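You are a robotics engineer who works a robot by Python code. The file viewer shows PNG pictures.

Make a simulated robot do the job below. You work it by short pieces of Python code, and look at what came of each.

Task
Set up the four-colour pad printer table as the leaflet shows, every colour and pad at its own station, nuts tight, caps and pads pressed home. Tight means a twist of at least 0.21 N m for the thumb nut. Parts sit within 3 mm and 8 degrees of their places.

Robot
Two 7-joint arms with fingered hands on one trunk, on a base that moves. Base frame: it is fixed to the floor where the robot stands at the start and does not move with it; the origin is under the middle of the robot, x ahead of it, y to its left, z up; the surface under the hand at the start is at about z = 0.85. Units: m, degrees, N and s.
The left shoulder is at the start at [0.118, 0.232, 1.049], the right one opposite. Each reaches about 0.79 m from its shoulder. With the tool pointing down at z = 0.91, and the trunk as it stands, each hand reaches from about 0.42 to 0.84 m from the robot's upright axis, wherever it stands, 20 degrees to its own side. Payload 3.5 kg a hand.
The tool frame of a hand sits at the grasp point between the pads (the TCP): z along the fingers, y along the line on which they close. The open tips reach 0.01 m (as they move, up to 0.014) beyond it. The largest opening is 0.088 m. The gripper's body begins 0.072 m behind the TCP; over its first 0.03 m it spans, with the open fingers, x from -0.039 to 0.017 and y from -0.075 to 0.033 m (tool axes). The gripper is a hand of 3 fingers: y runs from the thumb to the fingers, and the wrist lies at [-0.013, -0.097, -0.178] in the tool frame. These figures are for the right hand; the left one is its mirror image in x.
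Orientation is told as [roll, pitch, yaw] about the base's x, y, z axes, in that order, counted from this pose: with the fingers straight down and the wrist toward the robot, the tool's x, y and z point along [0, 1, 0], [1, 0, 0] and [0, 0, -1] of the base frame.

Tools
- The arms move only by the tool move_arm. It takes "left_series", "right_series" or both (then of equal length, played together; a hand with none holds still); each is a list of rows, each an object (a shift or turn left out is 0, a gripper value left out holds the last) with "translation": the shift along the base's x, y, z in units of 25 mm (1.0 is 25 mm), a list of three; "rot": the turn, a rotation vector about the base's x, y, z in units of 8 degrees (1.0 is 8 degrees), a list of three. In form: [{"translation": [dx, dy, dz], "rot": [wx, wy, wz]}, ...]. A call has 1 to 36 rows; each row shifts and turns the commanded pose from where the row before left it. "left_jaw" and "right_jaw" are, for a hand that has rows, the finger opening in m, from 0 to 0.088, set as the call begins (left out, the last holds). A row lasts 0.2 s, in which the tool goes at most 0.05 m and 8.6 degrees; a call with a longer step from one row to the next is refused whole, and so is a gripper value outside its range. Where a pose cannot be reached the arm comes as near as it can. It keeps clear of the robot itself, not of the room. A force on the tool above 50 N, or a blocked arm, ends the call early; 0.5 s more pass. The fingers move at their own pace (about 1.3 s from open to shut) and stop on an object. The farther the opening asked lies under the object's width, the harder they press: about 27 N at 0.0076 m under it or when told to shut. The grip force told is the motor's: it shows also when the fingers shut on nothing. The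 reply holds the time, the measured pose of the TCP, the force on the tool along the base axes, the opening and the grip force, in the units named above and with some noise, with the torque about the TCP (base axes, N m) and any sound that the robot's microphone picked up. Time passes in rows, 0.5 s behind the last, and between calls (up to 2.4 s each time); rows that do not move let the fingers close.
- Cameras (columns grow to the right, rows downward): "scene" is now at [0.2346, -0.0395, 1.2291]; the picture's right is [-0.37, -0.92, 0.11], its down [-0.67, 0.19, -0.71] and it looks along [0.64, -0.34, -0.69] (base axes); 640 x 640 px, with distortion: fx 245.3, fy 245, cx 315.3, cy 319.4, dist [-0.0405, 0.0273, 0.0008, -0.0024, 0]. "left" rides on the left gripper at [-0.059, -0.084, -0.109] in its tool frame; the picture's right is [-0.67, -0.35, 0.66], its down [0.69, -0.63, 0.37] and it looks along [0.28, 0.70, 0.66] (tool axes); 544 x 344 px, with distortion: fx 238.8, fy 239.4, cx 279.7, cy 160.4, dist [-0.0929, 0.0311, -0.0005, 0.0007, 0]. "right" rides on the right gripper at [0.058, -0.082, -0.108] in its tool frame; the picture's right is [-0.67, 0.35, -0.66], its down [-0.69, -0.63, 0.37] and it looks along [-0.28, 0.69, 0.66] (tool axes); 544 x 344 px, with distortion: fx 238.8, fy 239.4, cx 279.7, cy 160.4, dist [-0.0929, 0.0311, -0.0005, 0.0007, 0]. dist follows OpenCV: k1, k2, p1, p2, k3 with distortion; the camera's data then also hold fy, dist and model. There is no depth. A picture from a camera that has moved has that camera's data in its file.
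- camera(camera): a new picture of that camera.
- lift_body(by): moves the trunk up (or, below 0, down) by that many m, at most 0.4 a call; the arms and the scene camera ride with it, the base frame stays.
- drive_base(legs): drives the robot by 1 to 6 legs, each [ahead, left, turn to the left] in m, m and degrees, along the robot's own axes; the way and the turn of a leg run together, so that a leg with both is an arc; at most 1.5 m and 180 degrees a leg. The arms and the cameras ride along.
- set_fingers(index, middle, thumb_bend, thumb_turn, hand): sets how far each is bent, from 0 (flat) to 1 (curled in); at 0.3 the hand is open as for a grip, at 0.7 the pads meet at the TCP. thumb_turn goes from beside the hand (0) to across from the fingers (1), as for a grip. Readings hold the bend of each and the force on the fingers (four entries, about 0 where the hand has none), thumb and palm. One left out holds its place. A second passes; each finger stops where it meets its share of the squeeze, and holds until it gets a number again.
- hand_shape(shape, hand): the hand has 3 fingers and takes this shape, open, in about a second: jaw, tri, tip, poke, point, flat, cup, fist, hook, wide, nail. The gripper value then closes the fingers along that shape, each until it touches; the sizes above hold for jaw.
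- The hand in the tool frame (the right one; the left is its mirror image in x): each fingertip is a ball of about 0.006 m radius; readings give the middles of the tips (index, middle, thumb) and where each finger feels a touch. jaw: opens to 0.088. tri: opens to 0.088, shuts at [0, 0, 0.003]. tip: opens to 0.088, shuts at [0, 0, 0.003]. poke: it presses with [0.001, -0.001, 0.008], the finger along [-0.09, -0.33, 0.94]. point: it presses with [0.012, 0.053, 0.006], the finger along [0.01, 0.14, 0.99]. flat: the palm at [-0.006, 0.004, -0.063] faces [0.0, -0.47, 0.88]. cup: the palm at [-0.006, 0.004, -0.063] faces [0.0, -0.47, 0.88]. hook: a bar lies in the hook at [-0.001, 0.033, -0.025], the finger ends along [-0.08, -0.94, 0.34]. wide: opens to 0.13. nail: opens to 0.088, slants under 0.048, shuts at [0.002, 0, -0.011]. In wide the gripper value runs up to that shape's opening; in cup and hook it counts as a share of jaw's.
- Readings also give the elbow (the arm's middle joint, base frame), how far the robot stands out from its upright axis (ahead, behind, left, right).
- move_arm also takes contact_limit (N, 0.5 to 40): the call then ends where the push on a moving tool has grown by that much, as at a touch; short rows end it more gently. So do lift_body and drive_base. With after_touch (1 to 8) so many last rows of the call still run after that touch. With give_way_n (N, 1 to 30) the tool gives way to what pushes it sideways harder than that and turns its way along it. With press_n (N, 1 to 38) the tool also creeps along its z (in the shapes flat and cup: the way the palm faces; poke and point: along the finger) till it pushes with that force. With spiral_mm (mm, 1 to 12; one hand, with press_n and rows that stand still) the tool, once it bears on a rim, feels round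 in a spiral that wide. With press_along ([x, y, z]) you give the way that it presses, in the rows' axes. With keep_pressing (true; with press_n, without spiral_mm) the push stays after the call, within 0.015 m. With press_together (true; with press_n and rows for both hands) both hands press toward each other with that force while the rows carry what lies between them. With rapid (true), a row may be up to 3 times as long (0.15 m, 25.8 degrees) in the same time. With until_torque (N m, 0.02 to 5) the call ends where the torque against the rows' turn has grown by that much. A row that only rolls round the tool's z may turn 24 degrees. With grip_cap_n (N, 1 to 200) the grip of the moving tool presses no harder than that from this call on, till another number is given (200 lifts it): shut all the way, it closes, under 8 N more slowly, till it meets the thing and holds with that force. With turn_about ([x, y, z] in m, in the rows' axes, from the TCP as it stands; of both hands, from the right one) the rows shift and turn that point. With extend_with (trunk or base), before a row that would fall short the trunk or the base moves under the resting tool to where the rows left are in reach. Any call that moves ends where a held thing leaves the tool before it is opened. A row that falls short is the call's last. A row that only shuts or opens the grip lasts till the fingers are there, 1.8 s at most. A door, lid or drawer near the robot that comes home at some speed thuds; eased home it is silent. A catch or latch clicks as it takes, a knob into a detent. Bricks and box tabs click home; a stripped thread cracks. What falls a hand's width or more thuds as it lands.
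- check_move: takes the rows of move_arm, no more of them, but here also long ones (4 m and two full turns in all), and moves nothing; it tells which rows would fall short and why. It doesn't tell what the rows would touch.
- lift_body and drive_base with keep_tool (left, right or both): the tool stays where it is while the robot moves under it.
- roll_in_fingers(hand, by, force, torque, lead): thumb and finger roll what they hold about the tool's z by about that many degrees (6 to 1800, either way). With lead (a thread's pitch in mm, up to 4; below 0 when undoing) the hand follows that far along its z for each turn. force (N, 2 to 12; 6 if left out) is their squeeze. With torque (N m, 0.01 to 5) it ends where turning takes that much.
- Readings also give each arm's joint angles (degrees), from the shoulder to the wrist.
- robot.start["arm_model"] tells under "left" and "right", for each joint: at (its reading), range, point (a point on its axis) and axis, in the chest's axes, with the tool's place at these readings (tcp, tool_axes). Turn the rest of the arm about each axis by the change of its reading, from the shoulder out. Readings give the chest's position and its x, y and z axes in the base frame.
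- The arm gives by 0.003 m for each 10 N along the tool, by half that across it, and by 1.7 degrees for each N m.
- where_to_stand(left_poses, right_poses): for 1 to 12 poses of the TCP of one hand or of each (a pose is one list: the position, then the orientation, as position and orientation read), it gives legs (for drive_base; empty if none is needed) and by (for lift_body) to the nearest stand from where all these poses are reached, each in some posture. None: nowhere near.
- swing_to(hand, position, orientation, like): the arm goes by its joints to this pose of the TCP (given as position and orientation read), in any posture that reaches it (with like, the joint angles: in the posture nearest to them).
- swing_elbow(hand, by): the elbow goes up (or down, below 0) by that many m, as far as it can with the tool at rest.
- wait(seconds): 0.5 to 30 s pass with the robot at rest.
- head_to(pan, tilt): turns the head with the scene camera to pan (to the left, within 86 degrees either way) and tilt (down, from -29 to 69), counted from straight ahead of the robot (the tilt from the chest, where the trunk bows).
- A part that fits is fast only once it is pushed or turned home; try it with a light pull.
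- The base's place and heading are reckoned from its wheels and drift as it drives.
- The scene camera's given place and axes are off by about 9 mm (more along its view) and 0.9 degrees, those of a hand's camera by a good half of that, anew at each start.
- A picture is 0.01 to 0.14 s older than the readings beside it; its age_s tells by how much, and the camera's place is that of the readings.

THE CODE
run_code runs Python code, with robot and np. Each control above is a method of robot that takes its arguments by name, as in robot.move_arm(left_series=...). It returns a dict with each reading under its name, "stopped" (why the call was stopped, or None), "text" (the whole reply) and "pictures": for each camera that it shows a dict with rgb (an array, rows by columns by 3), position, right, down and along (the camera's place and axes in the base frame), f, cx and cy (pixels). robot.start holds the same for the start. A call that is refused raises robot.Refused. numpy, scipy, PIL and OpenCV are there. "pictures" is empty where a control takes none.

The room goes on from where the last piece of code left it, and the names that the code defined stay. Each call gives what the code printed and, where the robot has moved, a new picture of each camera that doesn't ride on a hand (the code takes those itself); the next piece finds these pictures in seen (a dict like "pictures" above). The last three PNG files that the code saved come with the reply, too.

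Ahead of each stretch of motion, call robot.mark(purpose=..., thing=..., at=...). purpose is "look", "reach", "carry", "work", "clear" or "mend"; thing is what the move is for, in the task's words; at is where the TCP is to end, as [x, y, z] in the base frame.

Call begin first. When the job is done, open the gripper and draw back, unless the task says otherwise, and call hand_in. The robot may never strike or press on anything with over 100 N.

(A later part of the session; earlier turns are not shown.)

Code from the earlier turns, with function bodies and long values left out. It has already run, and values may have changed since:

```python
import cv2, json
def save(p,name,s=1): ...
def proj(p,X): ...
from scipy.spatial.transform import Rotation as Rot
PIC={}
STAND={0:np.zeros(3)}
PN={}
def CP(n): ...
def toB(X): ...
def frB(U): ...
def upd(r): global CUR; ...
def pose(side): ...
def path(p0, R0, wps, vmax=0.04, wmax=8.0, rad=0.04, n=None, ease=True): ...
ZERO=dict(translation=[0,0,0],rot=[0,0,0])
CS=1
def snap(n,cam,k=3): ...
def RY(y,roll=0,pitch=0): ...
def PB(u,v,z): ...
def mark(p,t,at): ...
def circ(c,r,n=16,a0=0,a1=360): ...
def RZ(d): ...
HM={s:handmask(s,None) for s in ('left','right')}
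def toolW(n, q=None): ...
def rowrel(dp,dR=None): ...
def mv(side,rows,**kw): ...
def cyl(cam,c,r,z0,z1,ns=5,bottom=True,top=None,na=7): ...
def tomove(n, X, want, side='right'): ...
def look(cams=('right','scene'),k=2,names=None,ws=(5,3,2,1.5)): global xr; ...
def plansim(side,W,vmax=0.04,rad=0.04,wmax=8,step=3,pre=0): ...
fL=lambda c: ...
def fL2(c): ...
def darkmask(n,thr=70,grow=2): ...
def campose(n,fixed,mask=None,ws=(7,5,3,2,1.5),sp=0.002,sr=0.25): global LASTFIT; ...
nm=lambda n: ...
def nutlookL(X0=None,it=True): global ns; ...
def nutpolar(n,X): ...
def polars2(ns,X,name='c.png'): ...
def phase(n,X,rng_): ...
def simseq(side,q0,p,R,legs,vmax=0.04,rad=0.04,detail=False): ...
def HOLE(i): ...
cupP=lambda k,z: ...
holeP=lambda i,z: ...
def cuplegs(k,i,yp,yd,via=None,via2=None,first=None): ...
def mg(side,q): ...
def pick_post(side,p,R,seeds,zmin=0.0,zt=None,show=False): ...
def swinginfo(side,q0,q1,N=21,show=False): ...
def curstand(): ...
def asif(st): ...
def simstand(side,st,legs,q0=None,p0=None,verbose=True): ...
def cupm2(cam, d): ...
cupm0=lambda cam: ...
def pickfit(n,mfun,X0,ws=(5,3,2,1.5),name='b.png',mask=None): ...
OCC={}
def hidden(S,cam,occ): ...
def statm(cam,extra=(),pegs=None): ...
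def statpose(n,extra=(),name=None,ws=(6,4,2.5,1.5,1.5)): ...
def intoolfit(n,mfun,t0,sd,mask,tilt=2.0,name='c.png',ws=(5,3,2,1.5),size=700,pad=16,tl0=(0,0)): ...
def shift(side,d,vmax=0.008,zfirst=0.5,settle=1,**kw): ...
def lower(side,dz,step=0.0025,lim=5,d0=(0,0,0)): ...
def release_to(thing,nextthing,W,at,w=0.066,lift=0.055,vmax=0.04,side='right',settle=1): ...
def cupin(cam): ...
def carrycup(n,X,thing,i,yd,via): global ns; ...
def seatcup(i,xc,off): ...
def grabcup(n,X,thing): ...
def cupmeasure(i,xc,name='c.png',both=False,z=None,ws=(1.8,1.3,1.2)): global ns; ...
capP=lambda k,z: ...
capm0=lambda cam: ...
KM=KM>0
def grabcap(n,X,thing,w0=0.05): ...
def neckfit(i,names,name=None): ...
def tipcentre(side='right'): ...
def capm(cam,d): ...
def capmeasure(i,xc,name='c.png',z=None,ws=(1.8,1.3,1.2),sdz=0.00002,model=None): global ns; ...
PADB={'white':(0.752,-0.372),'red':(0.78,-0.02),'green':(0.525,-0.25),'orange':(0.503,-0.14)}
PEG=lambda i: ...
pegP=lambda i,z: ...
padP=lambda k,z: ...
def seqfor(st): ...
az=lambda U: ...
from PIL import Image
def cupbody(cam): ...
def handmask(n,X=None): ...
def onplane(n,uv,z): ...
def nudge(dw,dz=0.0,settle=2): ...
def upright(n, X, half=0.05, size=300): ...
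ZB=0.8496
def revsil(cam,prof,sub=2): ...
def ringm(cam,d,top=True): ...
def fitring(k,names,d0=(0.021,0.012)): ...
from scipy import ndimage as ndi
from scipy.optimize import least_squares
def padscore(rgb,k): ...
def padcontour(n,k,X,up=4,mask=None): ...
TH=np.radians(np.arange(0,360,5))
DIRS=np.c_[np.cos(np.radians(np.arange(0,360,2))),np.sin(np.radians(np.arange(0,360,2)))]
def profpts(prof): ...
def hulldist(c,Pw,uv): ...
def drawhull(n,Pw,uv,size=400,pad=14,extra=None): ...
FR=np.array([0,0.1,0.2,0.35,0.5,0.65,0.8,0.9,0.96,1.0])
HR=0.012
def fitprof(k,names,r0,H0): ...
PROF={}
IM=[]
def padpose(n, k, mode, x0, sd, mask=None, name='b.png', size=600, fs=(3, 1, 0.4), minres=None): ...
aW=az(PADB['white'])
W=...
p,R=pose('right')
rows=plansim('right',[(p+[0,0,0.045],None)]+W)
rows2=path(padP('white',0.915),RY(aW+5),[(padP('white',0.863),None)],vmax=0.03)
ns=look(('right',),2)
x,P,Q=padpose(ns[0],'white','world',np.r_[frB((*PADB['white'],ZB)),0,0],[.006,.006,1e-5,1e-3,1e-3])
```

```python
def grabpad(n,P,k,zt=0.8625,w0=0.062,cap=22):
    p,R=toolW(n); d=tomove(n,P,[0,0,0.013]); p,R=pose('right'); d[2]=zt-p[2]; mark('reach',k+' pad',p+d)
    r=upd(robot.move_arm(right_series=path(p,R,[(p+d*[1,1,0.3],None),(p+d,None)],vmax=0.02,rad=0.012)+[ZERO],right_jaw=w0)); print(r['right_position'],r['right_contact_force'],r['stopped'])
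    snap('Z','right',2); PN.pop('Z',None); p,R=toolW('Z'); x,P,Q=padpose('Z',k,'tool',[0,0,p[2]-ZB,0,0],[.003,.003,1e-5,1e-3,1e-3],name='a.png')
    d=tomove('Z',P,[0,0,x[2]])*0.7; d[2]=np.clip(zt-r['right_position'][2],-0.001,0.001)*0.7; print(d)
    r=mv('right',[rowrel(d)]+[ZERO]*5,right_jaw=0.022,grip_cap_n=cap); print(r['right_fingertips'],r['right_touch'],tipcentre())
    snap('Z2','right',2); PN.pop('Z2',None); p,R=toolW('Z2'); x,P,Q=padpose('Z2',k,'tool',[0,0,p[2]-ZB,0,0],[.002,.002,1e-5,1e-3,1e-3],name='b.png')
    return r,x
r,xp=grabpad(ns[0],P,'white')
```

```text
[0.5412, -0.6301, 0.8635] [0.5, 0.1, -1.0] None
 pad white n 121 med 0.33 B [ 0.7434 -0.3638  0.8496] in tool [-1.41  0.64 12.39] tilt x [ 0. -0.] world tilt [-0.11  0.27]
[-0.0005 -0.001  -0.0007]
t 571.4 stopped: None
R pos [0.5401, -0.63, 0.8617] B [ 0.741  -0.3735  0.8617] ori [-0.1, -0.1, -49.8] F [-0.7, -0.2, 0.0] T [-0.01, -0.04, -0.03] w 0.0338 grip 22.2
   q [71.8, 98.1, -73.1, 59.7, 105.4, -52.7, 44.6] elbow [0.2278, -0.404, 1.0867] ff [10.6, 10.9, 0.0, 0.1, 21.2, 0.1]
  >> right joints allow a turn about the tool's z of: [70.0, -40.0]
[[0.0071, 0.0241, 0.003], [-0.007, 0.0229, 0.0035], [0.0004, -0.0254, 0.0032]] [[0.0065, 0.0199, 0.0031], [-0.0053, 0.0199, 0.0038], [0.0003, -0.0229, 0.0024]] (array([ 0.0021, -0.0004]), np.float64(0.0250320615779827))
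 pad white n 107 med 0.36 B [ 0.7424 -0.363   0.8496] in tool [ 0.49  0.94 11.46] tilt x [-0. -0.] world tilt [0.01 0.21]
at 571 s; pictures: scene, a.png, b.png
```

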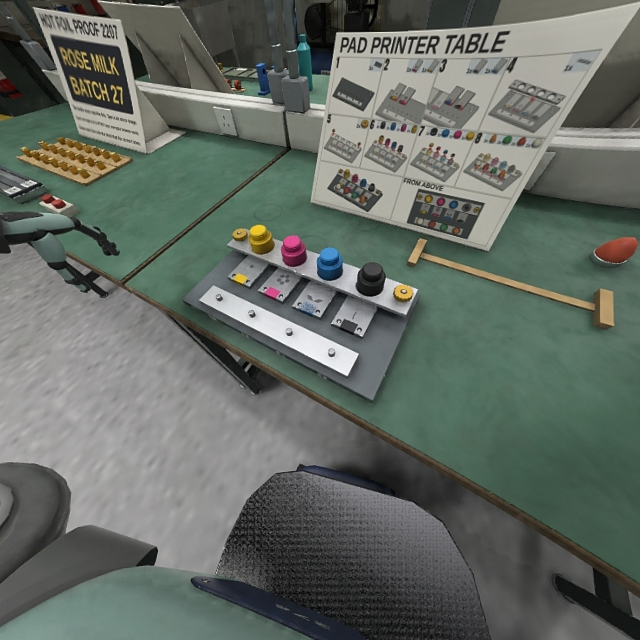

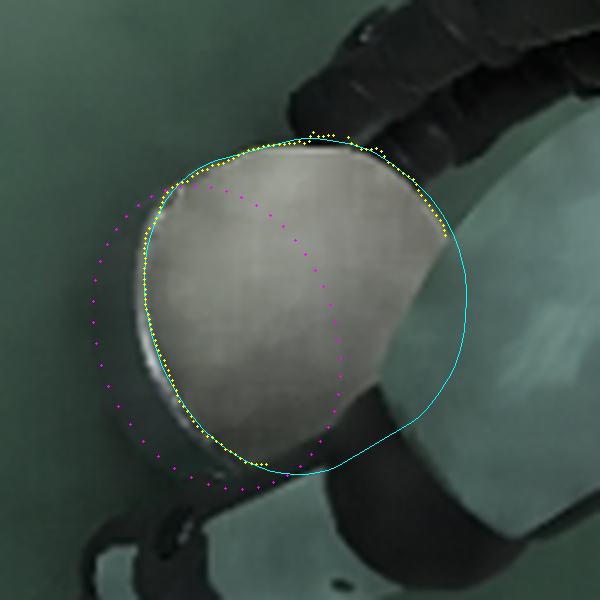

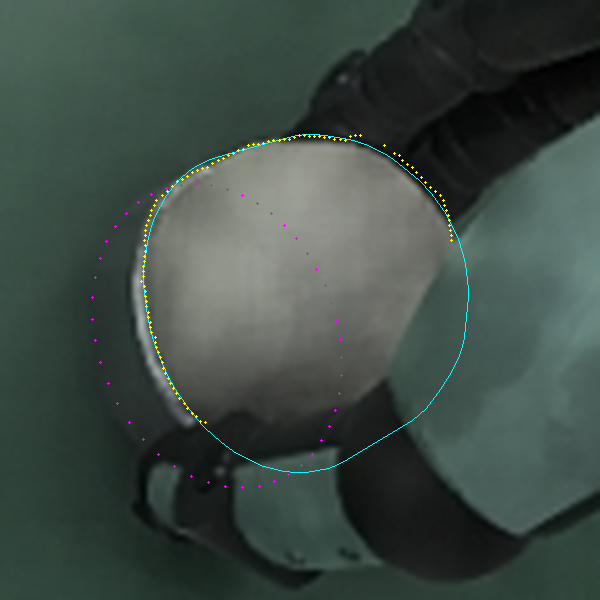

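```python
xp=np.array([0.001,-0.0004,0.010,0,0])
a=az(toB(PEG(1)))+5; p,R=pose('right'); Rg=RY(a)
T=pegP(1,0.907); T[:2]-=(Rg.apply(xp[:3]) if hasattr(Rg,'apply') else Rg@xp[:3])[:2]; T[:2]+=[0,-0.0015]
W=[(p+[0,0,0.10],RY(aW+5)),(PB(0.64,-0.09,0.98),RY(-3)),(PB(0.51,0.21,0.98),RY(40)),(np.r_[T[:2],0.965],RY(a)),(T,RY(a))]
rows=plansim('right',W)
print(robot.check_move(right_series=rows+[rowrel([0,0,-0.02])])['text'][:200])
```

```text
30 every row is in reach
   [ 73.  99. -72.  60. 106. -56.  44.] elb [ 0.369 -0.285  1.089] tcp [ 0.741 -0.374  0.878]
   [ 83. 105. -68.  69. 107. -71.  50.] elb [ 0.347 -0.291  1.118] tcp [ 0.727 -0.335  0.964]
   [ 84. 112. -65.  96. 104. -74.  64.] elb [ 0.316 -0.3    1.135] tcp [ 0.686 -0.222  0.972]
   [ 88. 110. -61. 114. 104. -81.  77.] elb [ 0.325 -0.296  1.135] tcp [ 0.645 -0.11   0.979]
   [ 92. 101. -58. 125. 106. -87.  84.] elb [ 0.364 -0.278  1.127] tcp [0.599 0.    0.98 ]
   [ 99.  85. -58. 130. 107. -93.  90.] elb [ 0.429 -0.225  1.117] tcp [0.553 0.11  0.98 ]
   [105.  65. -60. 127. 105. -96.  92.] elb [ 0.484 -0.134  1.112] tcp [0.506 0.221 0.979]
   [110.  44. -63. 116. 101. -95.  89.] elb [ 0.504 -0.024  1.106] tcp [0.459 0.33  0.974]
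   [112.  23. -63.  98.  97. -91.  77.] elb [0.484 0.082 1.091] tcp [0.412 0.44  0.97 ]
   [115.   2. -60.  71.  94. -83.  55.] elb [0.426 0.175 1.073] tcp [0.367 0.546 0.954]
   [110.   1. -64.  72.  89. -79.  55.] elb [0.427 0.175 1.044] tcp [0.365 0.549 0.907]
every row is in reach
right fingertips at the last pose, as now bent (base frame): [[0.555, 0.389, 0.883], [0.566, 0.38, 0.883], [0.534, 0.344, 0.883]]
at 571 s; pictures: scene
```

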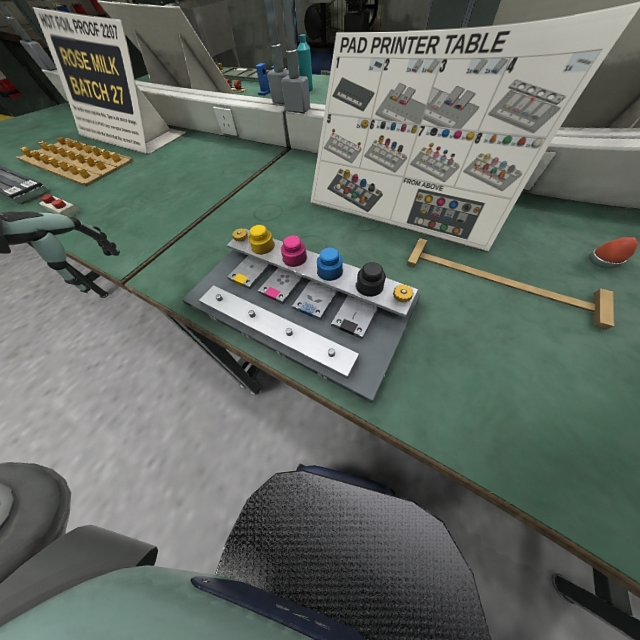

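```python
T[2]=0.928
W=[(p+[0,0,0.10],RY(aW+5)),(PB(0.64,-0.09,0.98),RY(-3)),(PB(0.51,0.21,0.98),RY(40)),(np.r_[T[:2],0.965],RY(a)),(T,RY(a))]
rows=plansim('right',W,step=50)
mark('carry','white pad',np.r_[T[:2],0.889])
r=mv('right',rows+[ZERO]*3)
def padmeasure(i,k,xp,name='a.png'):
    global ns
    ns=look(('right',),3); p,R=toolW(ns[0]); ex=[(p[:2],0.032,p[2]-0.012,p[2]+0.06)]
    statpose(ns[0],ex,name=name); p,R=toolW(ns[0]); P=p+R@xp[:3]; off=P-PEG(i); print('bottom off peg top',(off*1000).round(2)); return off
off=padmeasure(1,'white',xp)
print(tipcentre(),r['right_fingertips'])
```

```text
30 every row is in reach
   [ 73.  99. -72.  60. 106. -55.  44.] elb [ 0.369 -0.285  1.089] tcp [ 0.741 -0.374  0.877]
   [112.   1. -62.  71.  91. -81.  55.] elb [0.426 0.176 1.057] tcp [0.365 0.549 0.928]
t 578.6 stopped: None
R pos [0.5496, 0.3644, 0.9274] B [0.367  0.5479 0.9274] ori [0.3, -0.1, 56.6] F [-0.1, -0.7, -1.1] T [0.0, 0.0, 0.0] w 0.0313 grip 22.6
   q [112.8, 2.5, -63.7, 72.5, 91.9, -78.8, 55.1] elbow [0.4595, -0.0057, 1.0638] ff [10.6, 10.7, 0.0, 0.1, 20.9, 0.1]
  >> right joints allow a turn about the tool's z of: [20.0, -40.0]
R105 corr [ 1.3   2.32 -0.22] [ 0.17  0.19 -0.09] n 166 med 0.16
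bottom off peg top [ 0.57 -1.49 28.25]
(array([ 0.0016, -0.0003]), np.float64(0.025014113019202706)) [[0.0071, 0.0241, 0.003], [-0.008, 0.0228, 0.0041], [-0.0008, -0.0252, 0.0027]]
at 579 s; pictures: scene, a.png
```

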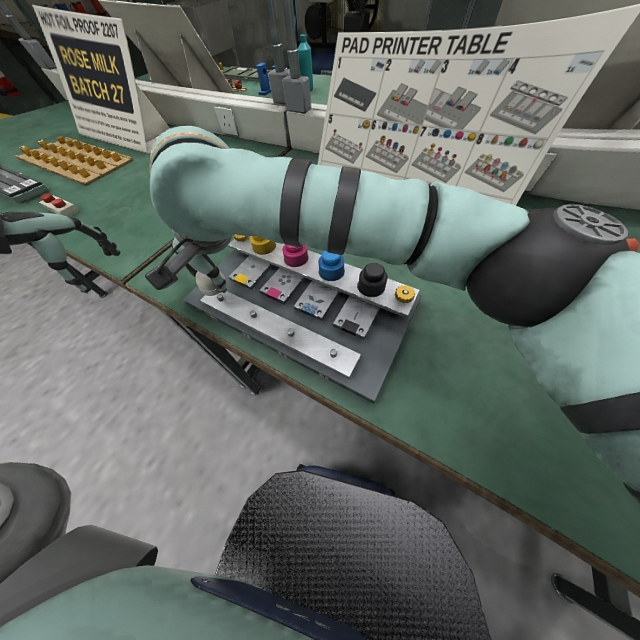

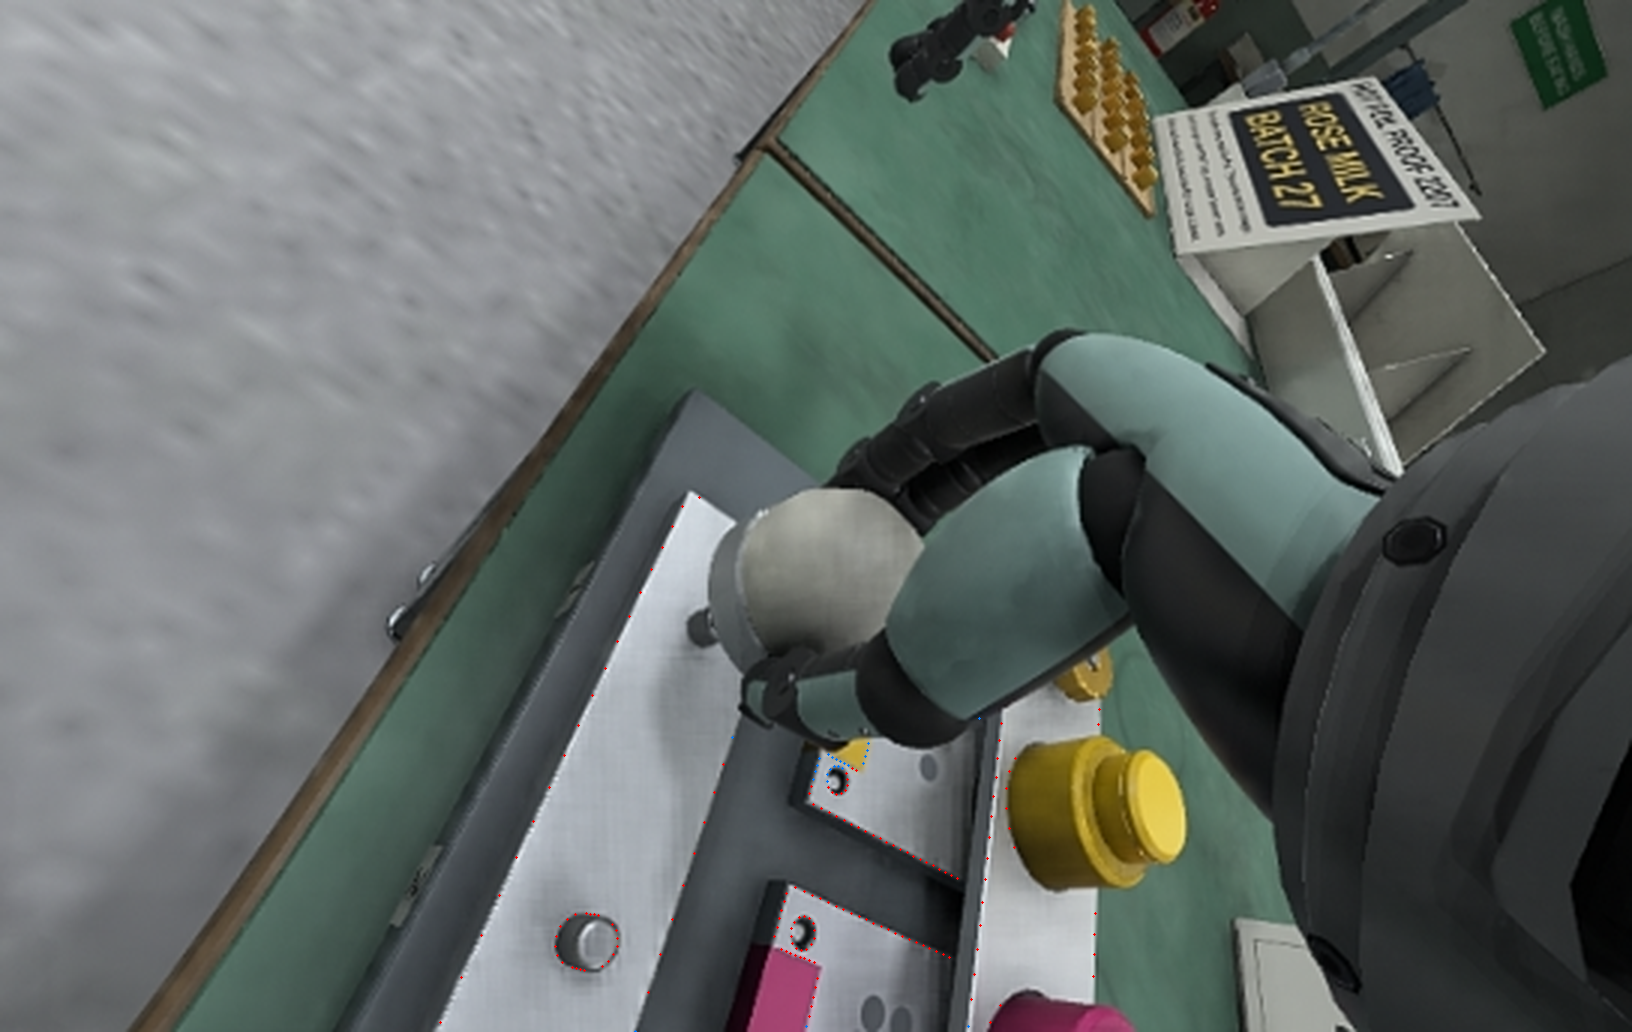

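```python
def overlay(n,xp,i,name='b.png',size=800):
    p,R=toolW(n); c=CP(n); P=p+R@xp[:3]; g=PEG(i)
    L=np.vstack([circ(P+[0,0,z],0.0215,72)[:,:3] for z in (0,0.0115)]+[circ(g+[0,0,z],0.005,24)[:,:3] for z in (-0.001,-0.0103)])
    q=proj(c,L); ce=(q.min(0)+q.max(0))/2; hf=int((q.max(0)-q.min(0)).max()/2+10); x0,y0=int(ce[0])-hf,int(ce[1])-hf; s=size/(2*hf)
    im=np.array(Image.fromarray(PIC[n]['p']['rgb']).crop((x0,y0,x0+2*hf,y0+2*hf)).resize((size,size),Image.LANCZOS))
    for u in (q-[x0,y0]+0.5)*s-0.5: cv2.circle(im,tuple(int(v) for v in u.round()),1,(255,0,0),-1)
    Image.fromarray(im).save(name)
overlay(ns[0],xp,1)
def ringbot(cam):
    a=np.degrees(np.arctan2(cam[1],cam[0])); return cyl(cam,np.zeros(2),0.0215,0.0004,0.0115,4,True,None,24)
for z in (0.009,0.010,0.0115):
    x,P,Q=intoolfit(ns[0],ringbot,[0.001,-0.0004,z],[.002,.002,.00002],KM,name='c.png' if z==0.010 else None,tilt=0.01,ws=(2,1.5,1.2),pad=20)
```

```text
fit n=17/32 med 0.15 px, inl 0.88 sd [0.0001 0.0001 0.     0.01   0.01  ]
in tool [ 0.75 -2.34  9.  ] tilt [0. 0.] world tilt [ 0.35 -0.42]
  fit n=17/32 med 0.16 px, inl 0.88 sd [0.0001 0.0001 0.     0.01   0.01  ]
in tool [ 0.46 -1.72 10.  ] tilt [0. 0.] world tilt [ 0.35 -0.42]
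  fit n=18/32 med 0.18 px, inl 0.83 sd [0.0001 0.0001 0.     0.01   0.01  ]
in tool [ 0.02 -0.79 11.5 ] tilt [0. 0.] world tilt [ 0.35 -0.42]
at 579 s; pictures: b.png, c.png
```

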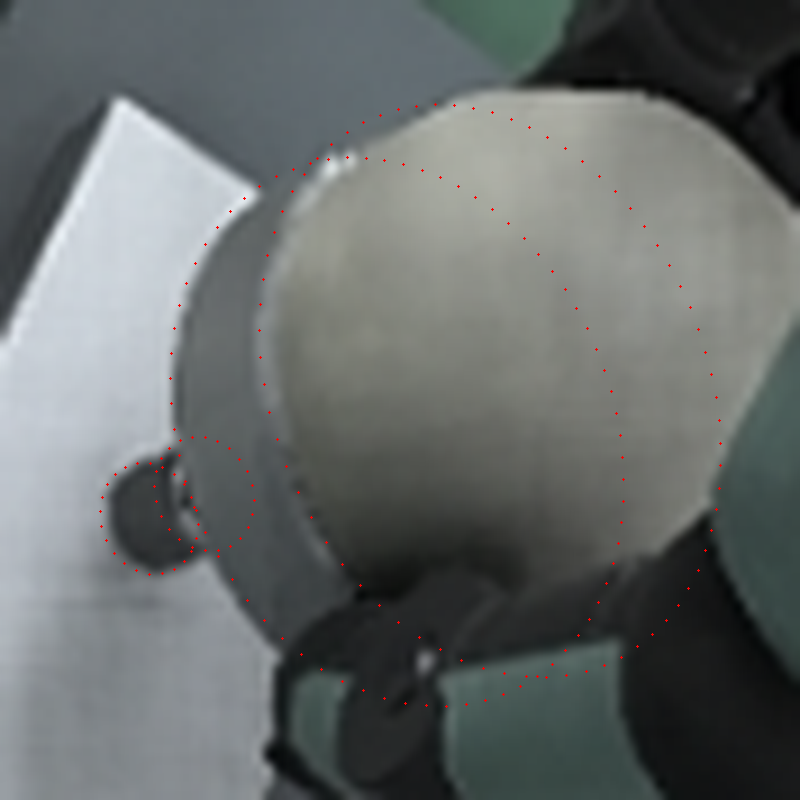

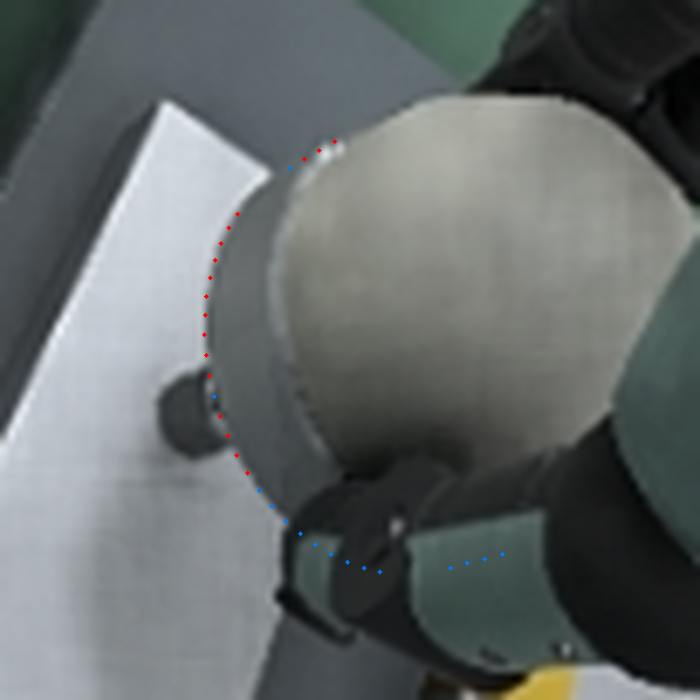

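```python
xp=np.array([0.0006,-0.0007,0.0105,0,0])
d=RZ(-np.degrees(STAND[CS][2]))@np.array([-0.0006,0.0016,0]); d[2]=-0.0235
r=shift('right',d,vmax=0.008,settle=2)
off=padmeasure(1,'white',xp,name=None); overlay(ns[0],xp,1)
```

```text
t 579.7 stopped: None
R pos [0.548, 0.3658, 0.903] B [0.365  0.5486 0.903 ] ori [0.4, 0.0, 56.6] F [-0.6, -0.2, -0.3] T [-0.02, -0.01, 0.0] w 0.0311 grip 22.0
   q [110.5, 1.7, -65.3, 73.0, 89.0, -76.9, 55.3] elbow [0.4591, -0.008, 1.0501] ff [10.4, 11.8, 0.0, 0.1, 21.1, 0.0]
  >> right joints allow a turn about the tool's z of: [20.0, -50.0]
R106 corr [-1.14  1.06 -1.08] [ 0.13  0.03 -0.13] n 169 med 0.20
bottom off peg top [-0.83 -0.8   4.65]
at 580 s; pictures: scene, b.png
```

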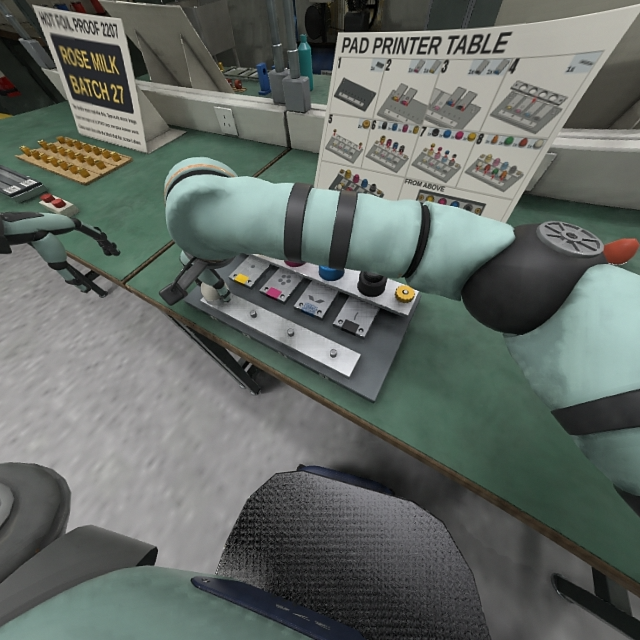

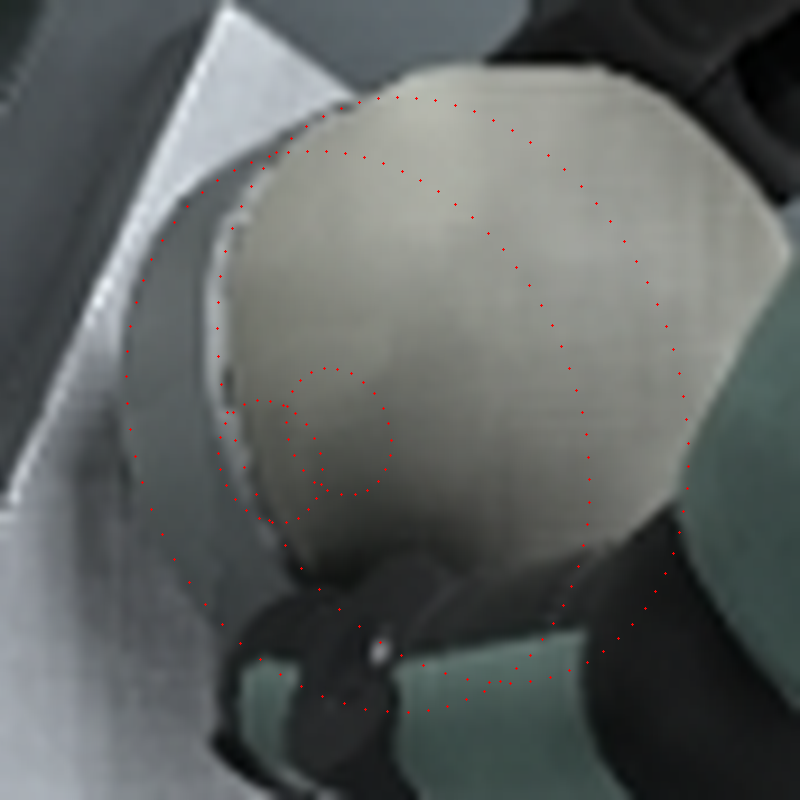

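```python
mark('work','white pad',pose('right')[0]-[0,0,0.014])
r=nudge(np.array([0.0005,0.0005]),-0.002,settle=0)
r=mv('right',[ZERO]*4,press_n=13,spiral_mm=3)
off=padmeasure(1,'white',xp,name=None); overlay(ns[0],xp,1); print(r['right_fingertips'],r['right_touch'])
```

```text
t 580.4 stopped: None
R pos [0.5485, 0.366, 0.902] B [0.3653 0.5489 0.902 ] ori [0.4, 0.0, 56.6] F [-0.3, 0.4, -0.4] T [-0.03, 0.02, -0.02] w 0.0311 grip 22.1
   q [110.4, 1.5, -65.4, 72.5, 88.8, -76.7, 55.1] elbow [0.4548, -0.007, 1.0506] ff [10.4, 11.8, 0.0, 0.1, 21.1, 0.0]
  >> right joints allow a turn about the tool's z of: [20.0, -50.0]
t 583.5 stopped: stopped in row 4 (right hand): it sank and bears again, or is held from two sides; the commanded pose is now the measured one
R pos [0.5489, 0.3677, 0.8906] B [0.3651 0.5507 0.8906] ori [0.1, -1.3, 56.5] F [-0.5, -0.9, 2.3] T [-0.03, 0.02, -0.01] w 0.0312 grip 21.8
   q [108.7, 1.6, -66.4, 74.0, 85.4, -74.8, 55.8] elbow [0.458, -0.0091, 1.0395] ff [10.8, 11.5, 0.0, 0.0, 21.7, 0.0]
  >> right joints allow a turn about the tool's z of: [30.0, -50.0]
  >> the right tool went since the first touch: [0.0007, 0.0006, 0.0]
  >> heard: snap
  >> stopped in row 4 (right hand): it sank and bears again, or is held from two sides; the commanded pose is now the measured one
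R107 corr [ 0.41  0.93 -0.57] [ 0.26  0.05 -0.01] n 163 med 0.22
bottom off peg top [ 1.    0.33 -9.26]
[[0.0072, 0.0233, 0.004], [-0.0056, 0.0222, 0.0033], [-0.0001, -0.0247, 0.0019]] [[0.0068, 0.0211, 0.0034], [-0.007, 0.0202, 0.0031], [-0.0004, -0.0233, 0.0027]]
at 583 s; pictures: scene, b.png
```

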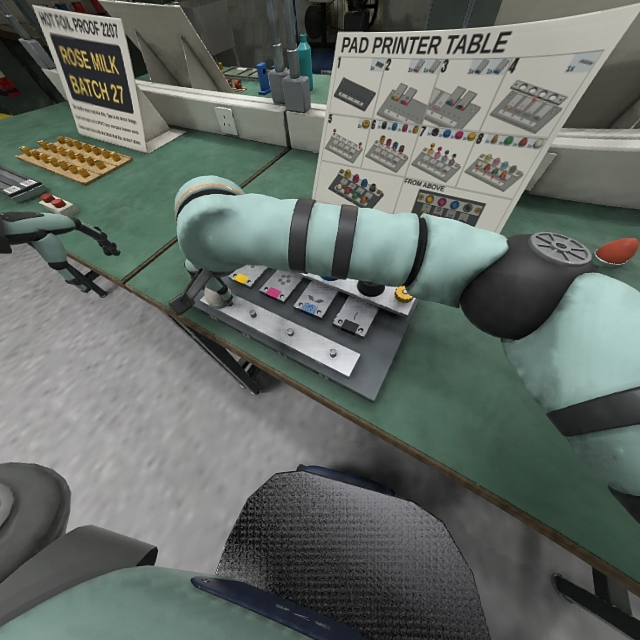

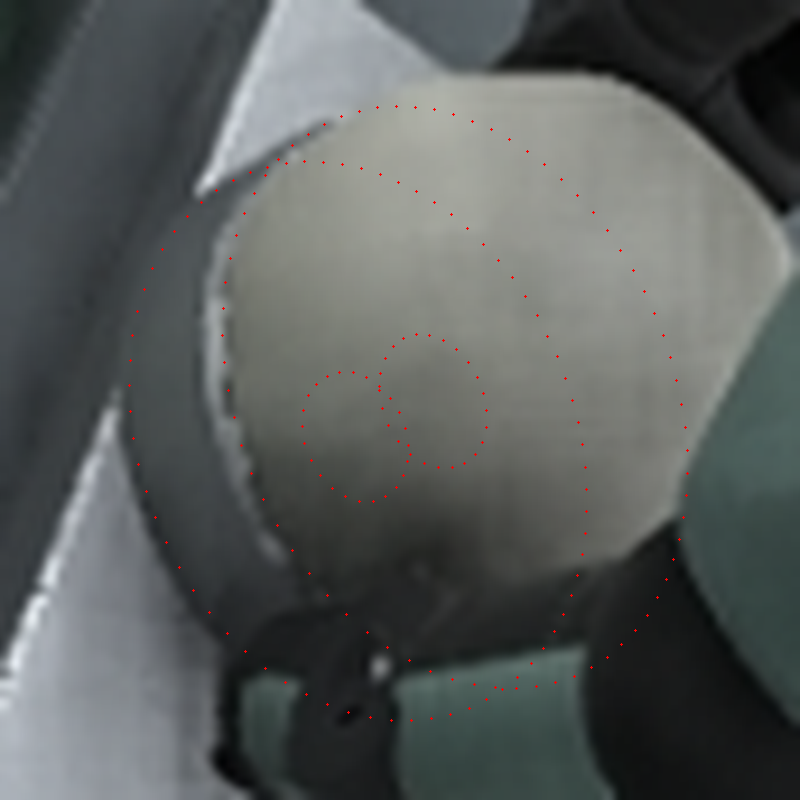

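```python
OCC['pad1']=(PEG(1)[:2],0.023,0.877,0.918)
aR=az(PADB['red']); print(aR)
W=[(PB(0.50,0.22,0.98),RY(40)),(PB(0.64,0.05,0.975),RY(13)),(padP('red',0.965),RY(aR+5)),(padP('red',0.92),RY(aR+5))]
p,R=pose('right'); rows=plansim('right',[(p+[0,0,0.07],None)]+W)
ok=robot.check_move(right_series=rows)['text'].startswith('every row')
if ok:
    r=release_to('white pad','red pad',W,padP('red',0.863),w=0.062,lift=0.07,settle=2)
    ns=look(('right',),2); save(PIC[ns[0]]['p'],'a.png',2)
    x,P,Q=padpose(ns[0],'red','world',np.r_[frB((*PADB['red'],ZB)),0,0],[.006,.006,1e-5,1e-3,1e-3])
```

```text
0.5078186169549819
23 every row is in reach
   [110.   2. -65.  74.  87. -76.  56.] elb [0.431 0.173 1.047] tcp [0.365 0.551 0.906]
   [114.  15. -63.  89.  95. -85.  70.] elb [0.464 0.123 1.088] tcp [0.39  0.49  0.964]
   [112.  35. -65. 110.  98. -91.  87.] elb [0.499 0.024 1.106] tcp [0.435 0.381 0.97 ]
   [109.  55. -64. 124. 103. -94.  94.] elb [ 0.496 -0.082  1.119] tcp [0.479 0.273 0.977]
   [104.  74. -61. 128. 105. -94.  92.] elb [ 0.462 -0.177  1.119] tcp [0.537 0.172 0.979]
   [ 98.  86. -61. 121. 103. -90.  86.] elb [ 0.424 -0.23   1.116] tcp [0.61  0.081 0.976]
   [ 93.  87. -61. 102. 101. -85.  73.] elb [ 0.422 -0.235  1.105] tcp [0.701 0.009 0.971]
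   [ 89.  80. -62.  82.  96. -78.  61.] elb [ 0.445 -0.214  1.081] tcp [ 0.777 -0.033  0.936]
   [ 88.  80. -62.  83.  94. -76.  61.] elb [ 0.445 -0.216  1.075] tcp [ 0.777 -0.033  0.92 ]
23 every row is in reach
   [110.   2. -65.  74.  87. -76.  56.] elb [0.432 0.172 1.047] tcp [0.366 0.551 0.906]
   [ 87.  80. -62.  83.  94. -76.  61.] elb [ 0.445 -0.215  1.076] tcp [ 0.777 -0.033  0.92 ]
t 590.4 stopped: None
R pos [0.7079, -0.3309, 0.9177] B [ 0.7807 -0.0329  0.9177] ori [-0.1, 0.0, -17.6] F [-0.1, 0.4, 0.1] T [0.01, 0.02, 0.03] w 0.0623 grip 0.2
   q [87.6, 79.0, -62.2, 81.9, 93.8, -75.6, 60.6] elbow [0.3241, -0.3695, 1.0743] ff [0.1, 0.0, 0.1, 0.0, 0.1, 0.1]
  >> right joints allow a turn about the tool's z of: [100.0, -70.0]
 pad red n 143 med 0.12 B [ 0.7745 -0.0237  0.8496] in tool [-1.1  -2.75 67.61] tilt x [0. 0.] world tilt [ 0. -0.]
at 590 s; pictures: scene, a.png, b.png
```

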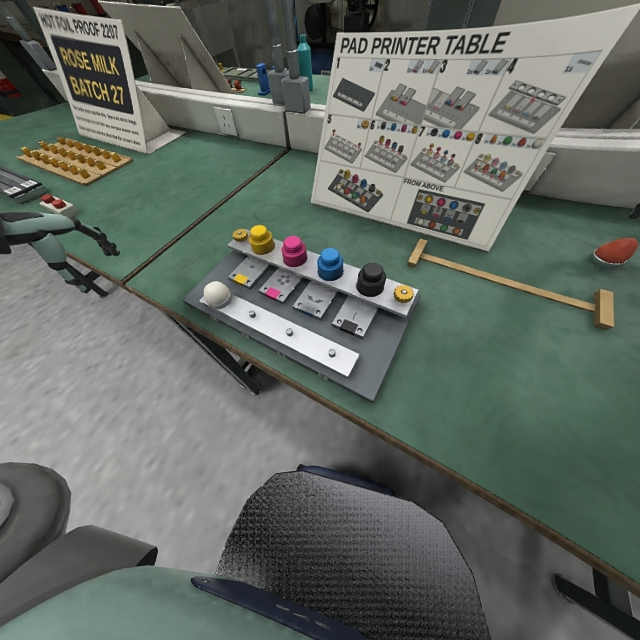

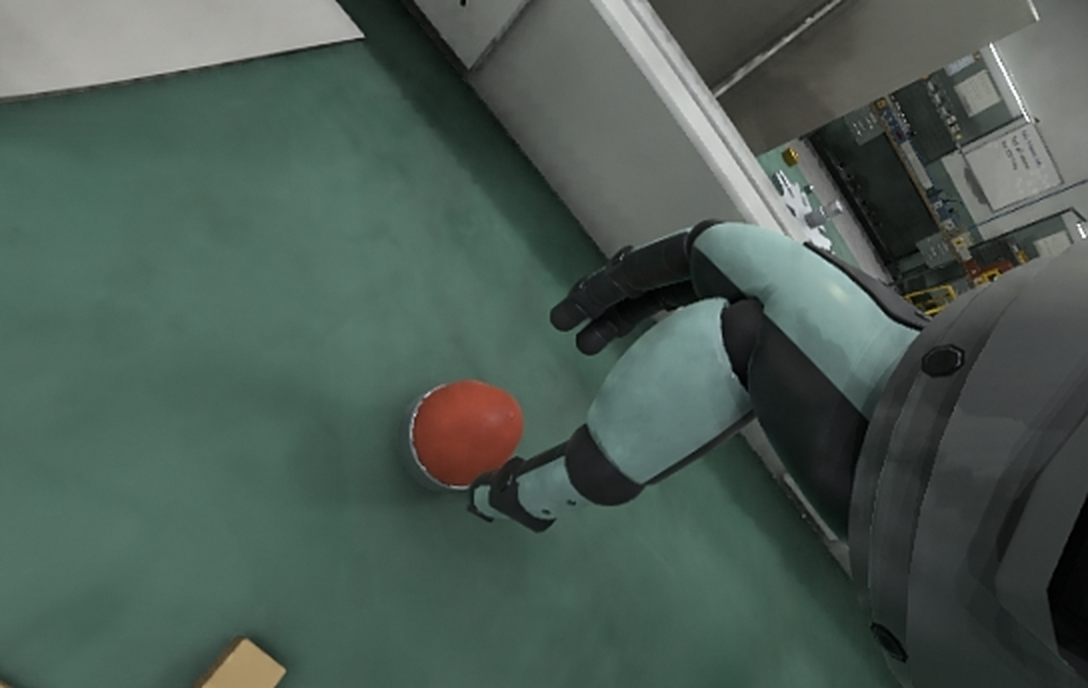

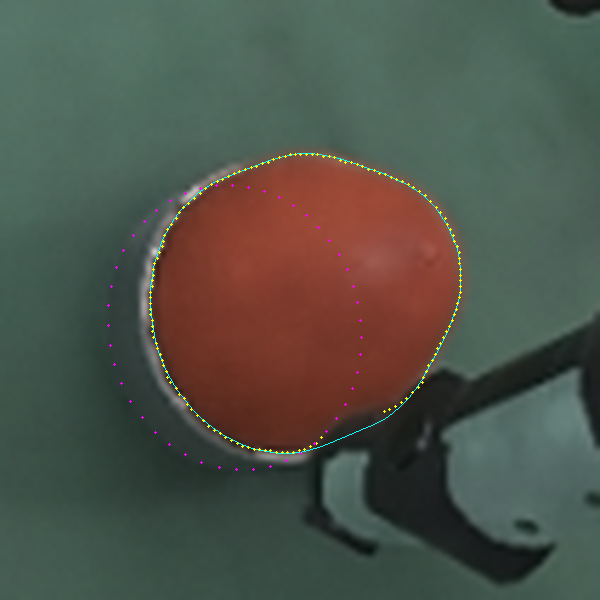

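```python
r,xp=grabpad(ns[0],P,'red')
def padplan(i,xp,via,zh=0.9065,comp=(0,-0.0005),lift=0.10,dy=5):
    a=az(toB(PEG(i)))+dy; p,R=pose('right'); Rg=RY(a)
    T=pegP(i,zh); T[:2]-=(Rg.apply(xp[:3]) if hasattr(Rg,'apply') else Rg@xp[:3])[:2]; T[:2]+=comp
    W=[(p+[0,0,lift],None)]+via+[(np.r_[T[:2],0.965],RY(a)),(T,RY(a))]
    rows=plansim('right',W); print(robot.check_move(right_series=rows+[rowrel([0,0,-0.017])])['text'][:100]); return rows,T
rows,T=padplan(2,np.r_[xp[:2]+[0.0003,-0.0008],0.0105],[(PB(0.64,0.05,0.975),RY(13)),(PB(0.50,0.22,0.98),RY(40))])
```

```text
[0.7046, -0.3322, 0.8645] [0.9, 1.2, -0.6] None
 pad red n 109 med 0.17 B [ 0.7739 -0.0231  0.8496] in tool [ 0.29 -0.71 12.  ] tilt x [-0. -0.] world tilt [-0.07  0.09]
[-0.0004  0.0003 -0.0007]
t 594.1 stopped: None
R pos [0.7033, -0.3304, 0.8624] B [ 0.7763 -0.0342  0.8624] ori [-0.1, 0.0, -17.6] F [0.2, 1.2, -0.2] T [0.0, -0.02, -0.02] w 0.0353 grip 15.4
   q [81.3, 78.1, -63.0, 83.7, 87.2, -68.4, 62.0] elbow [0.323, -0.3737, 1.054] ff [7.4, 7.6, 0.0, 0.0, 15.2, 0.1]
  >> right joints allow a turn about the tool's z of: [100.0, -80.0]
[[0.0078, 0.0238, 0.0035], [-0.0072, 0.0246, 0.0032], [0.0003, -0.0249, 0.0021]] [[0.0075, 0.0205, 0.0029], [-0.0059, 0.0213, 0.0038], [-0.0005, -0.021, 0.0015]] (array([-0.001 ,  0.0002]), np.float64(0.02515695820355623))
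 pad red n 80 med 0.29 B [ 0.775  -0.0236  0.8496] in tool [-0.83  0.96 13.08] tilt x [-0. -0.] world tilt [-0.03  0.11]
22 every row is in reach
   [ 83.  79. -63.  84.  89. -71.  62.] elb [ 0.445 -0.22   1.058] tcp [ 0.776 -0.034  0.878]
   [ 92.  83. -61.  91.  99. -84.  67.] elb [ 0.435 -0.227  1.095] tcp [ 0.741 -0.015  0.966]
   [ 95.  88. -60. 115. 102. -89.  83.] elb [ 0.418 -0.24   1.111] tcp [0.641 0.047 0.975]
   [101.  79. -60. 126. 105. -93.  90.] elb [ 0.449 -0.201  1.115] tcp [0.564 0.138 0.978]
   [108.  62. -62. 127. 105. -95.  95.] elb [ 0.487 -0.121  1.119] tcp [0.494 0.233 0.979]
   [111.  42. -63. 118. 101. -93.  90.] elb [ 0.502 -0.016  1.11 ] tcp [0.437 0.337 0.973]
   [113.  22. -63. 101.  98. -89.  75.] elb [0.481 0.087 1.092] tcp [0.381 0.441 0.967]
   [107.  14. -66.  96.  88. -83.  69.] elb [0.47  0.116 1.048] tcp [0.363 0.474 0.907]
   [107.  14. -66.  96.  88. -83.  69.] elb [0.47  0.116 1.048] tcp [0.363 0.474 0.907]
every row is in reach
right fingertips at the last pose, as now bent (base frame): [[0.523, 0.323, 0
at 594 s; pictures: scene, a.png, b.png
```

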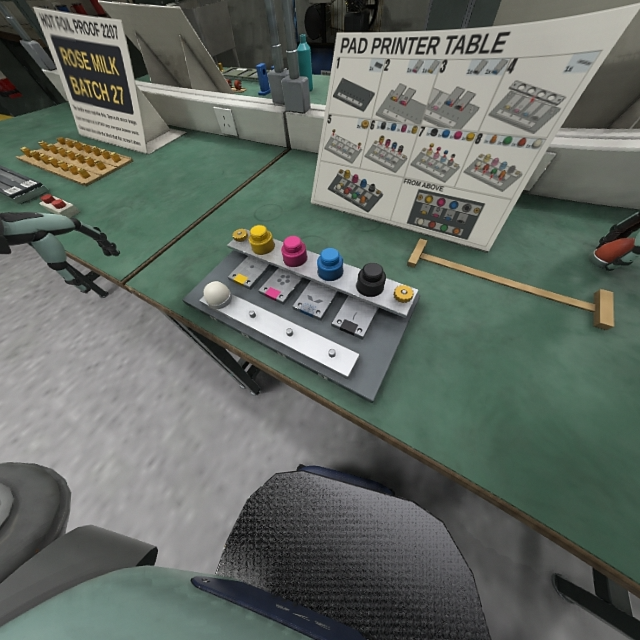

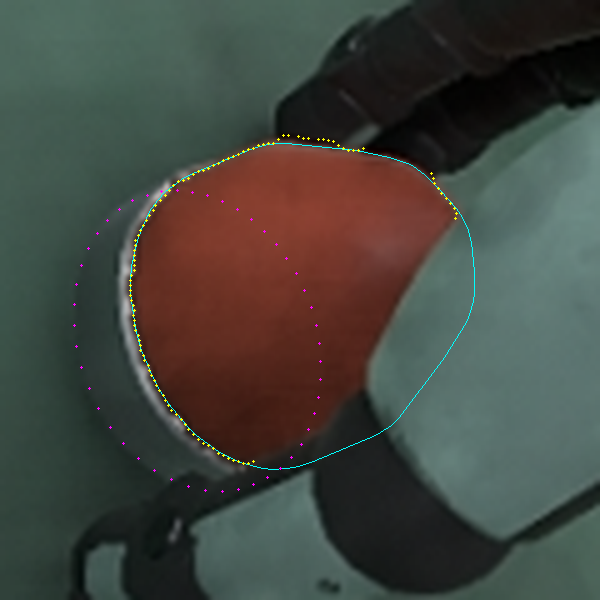

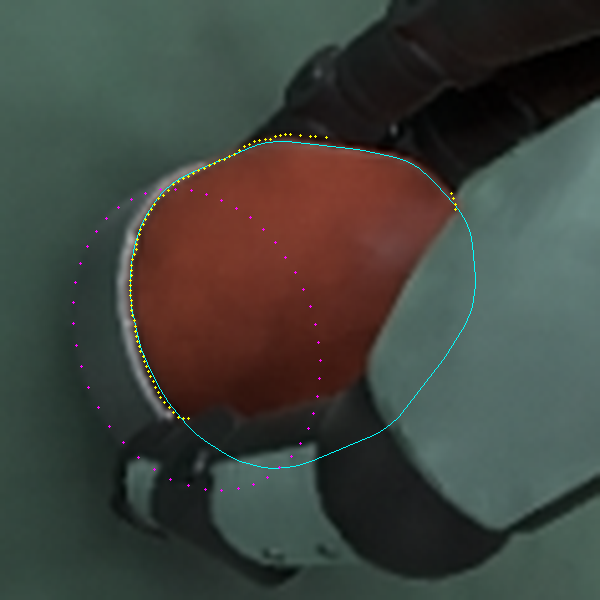

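```python
xp=np.array([0.0,-0.0003,0.011,0,0])
rows,T=padplan(2,xp[:3],[(PB(0.64,0.05,0.975),RY(13)),(PB(0.50,0.22,0.98),RY(40))])
mark('carry','red pad',np.r_[T[:2],0.89])
r=mv('right',rows+[ZERO]*3)
off=padmeasure(2,'red',xp,name=None); overlay(ns[0],xp,2); print(r['right_fingertips'],r['right_touch'],tipcentre())
```

```text
22 every row is in reach
   [ 83.  79. -63.  84.  89. -71.  62.] elb [ 0.445 -0.22   1.058] tcp [ 0.776 -0.034  0.878]
   [ 92.  83. -61.  91.  99. -84.  67.] elb [ 0.435 -0.227  1.095] tcp [ 0.741 -0.015  0.966]
   [ 95.  88. -60. 115. 102. -89.  83.] elb [ 0.418 -0.24   1.111] tcp [0.641 0.047 0.975]
   [101.  79. -60. 126. 105. -93.  90.] elb [ 0.449 -0.201  1.115] tcp [0.564 0.138 0.978]
   [108.  62. -62. 127. 105. -95.  95.] elb [ 0.487 -0.121  1.119] tcp [0.494 0.233 0.979]
   [111.  42. -63. 118. 101. -93.  90.] elb [ 0.502 -0.016  1.11 ] tcp [0.437 0.337 0.973]
   [113.  22. -63. 100.  98. -89.  75.] elb [0.481 0.088 1.092] tcp [0.381 0.441 0.967]
   [107.  14. -66.  95.  88. -83.  69.] elb [0.47  0.116 1.047] tcp [0.363 0.474 0.907]
   [107.  14. -66.  95.  88. -83.  69.] elb [0.47  0.116 1.047] tcp [0.363 0.474 0.907]
every row is in reach
right fingertips at the last pose, as now bent (base frame): [[0.523, 0.323, 0
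t 599.6 stopped: None
R pos [0.5163, 0.2999, 0.9077] B [0.3611 0.4755 0.9077] ori [0.1, 0.1, 54.5] F [-0.3, -1.0, -1.1] T [-0.03, 0.03, 0.01] w 0.0322 grip 22.0
   q [107.8, 14.5, -66.8, 95.8, 88.6, -82.4, 69.6] elbow [0.4735, -0.0736, 1.0536] ff [11.3, 10.4, 0.0, 0.0, 21.4, 0.0]
  >> right joints allow a turn about the tool's z of: [50.0, -90.0]
R109 corr [ 0.45  0.94 -2.96] [-0.01 -0.02 -0.08] n 187 med 0.19
bottom off peg top [-0.96  2.88  7.2 ]
[[0.0078, 0.0238, 0.0035], [-0.0078, 0.0238, 0.0029], [0.0004, -0.0246, 0.0021]] [[0.0071, 0.0207, 0.0022], [-0.0075, 0.0215, 0.0032], [0.0, -0.0211, 0.0024]] (array([-0.    ,  0.0002]), np.float64(0.024830081611583982))
at 600 s; pictures: scene, b.png
```

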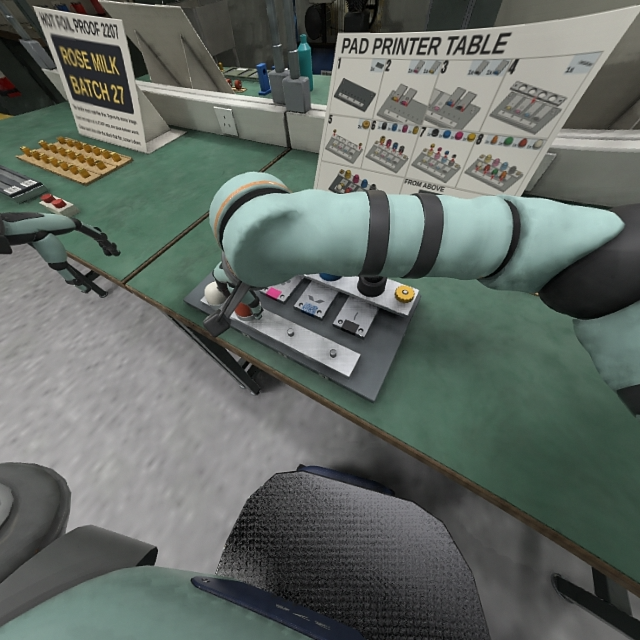

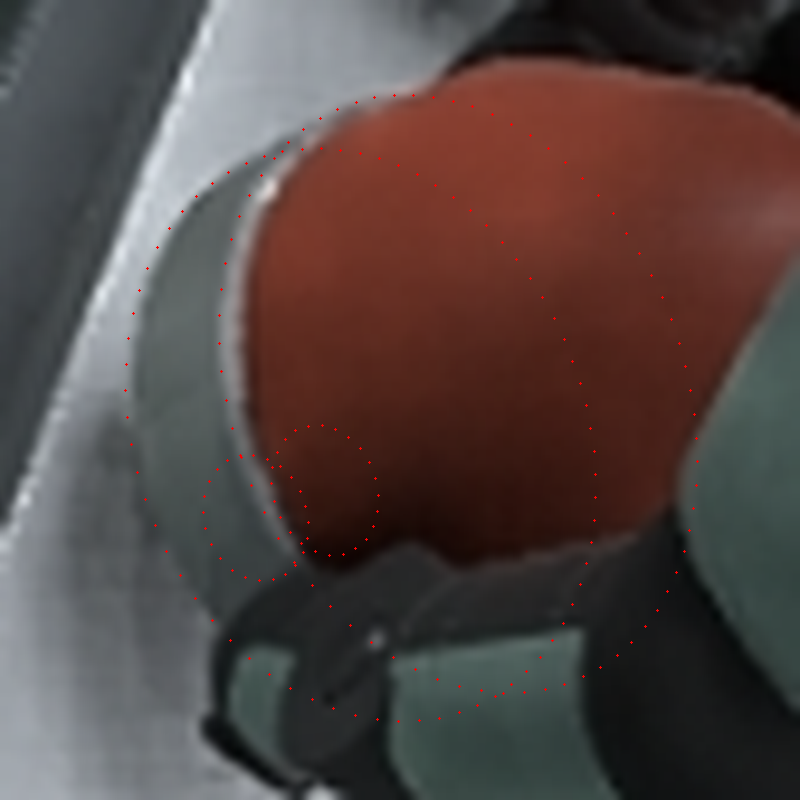

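```python
def padpress(i,k,xp,off,gain=0.8,tol=0.0016):
    d=RZ(-np.degrees(STAND[CS][2]))@(-off*[gain,gain,0]); d[2]=-(off[2]-0.003)
    r=shift('right',d,vmax=0.004,settle=2)
    off=padmeasure(i,k,xp,name=None)
    if np.hypot(*off[:2])<tol:
        mark('work',k+' pad',pose('right')[0]-[0,0,0.013])
        r=mv('right',[ZERO]*4,press_n=13,spiral_mm=3)
        off=padmeasure(i,k,xp,name=None)
    overlay(ns[0],xp,i); return r,off
r,off=padpress(2,'red',xp,off)
```

```text
t 600.6 stopped: None
R pos [0.5169, 0.2965, 0.9029] B [0.3629 0.4726 0.9029] ori [0.1, 0.1, 54.5] F [0.4, 0.5, -0.9] T [0.01, -0.02, -0.03] w 0.0318 grip 22.7
   q [107.1, 15.0, -67.2, 96.5, 88.0, -82.1, 69.6] elbow [0.4752, -0.0779, 1.0511] ff [12.1, 12.3, 0.0, 0.0, 21.8, 0.0]
  >> right joints allow a turn about the tool's z of: [50.0, -90.0]
R110 corr [ 1.09 -0.23 -1.9 ] [ 0.04 -0.05 -0.11] n 173 med 0.22
bottom off peg top [-1.08 -0.28  2.72]
t 603.1 stopped: stopped in row 4 (right hand): it sank and bears again, or is held from two sides; the commanded pose is now the measured one
R pos [0.5167, 0.2975, 0.8907] B [0.3624 0.4735 0.8907] ori [-0.2, -0.3, 54.6] F [-0.4, 1.7, 3.0] T [-0.04, -0.01, 0.0] w 0.0321 grip 21.6
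   q [105.7, 14.6, -68.1, 96.8, 85.5, -81.2, 69.7] elbow [0.4745, -0.0763, 1.0456] ff [12.8, 12.6, 0.1, 0.0, 22.3, 0.0]
  >> right joints allow a turn about the tool's z of: [50.0, -90.0]
  >> the right tool went since the first touch: [0.0001, 0.0004, 0.0001]
  >> heard: snap
  >> stopped in row 4 (right hand): it sank and bears again, or is held from two sides; the commanded pose is now the measured one
R111 corr [-0.61  0.69 -1.44] [ 0.    0.04 -0.07] n 173 med 0.23
bottom off peg top [-0.11 -0.   -9.6 ]
at 603 s; pictures: scene, b.png
```

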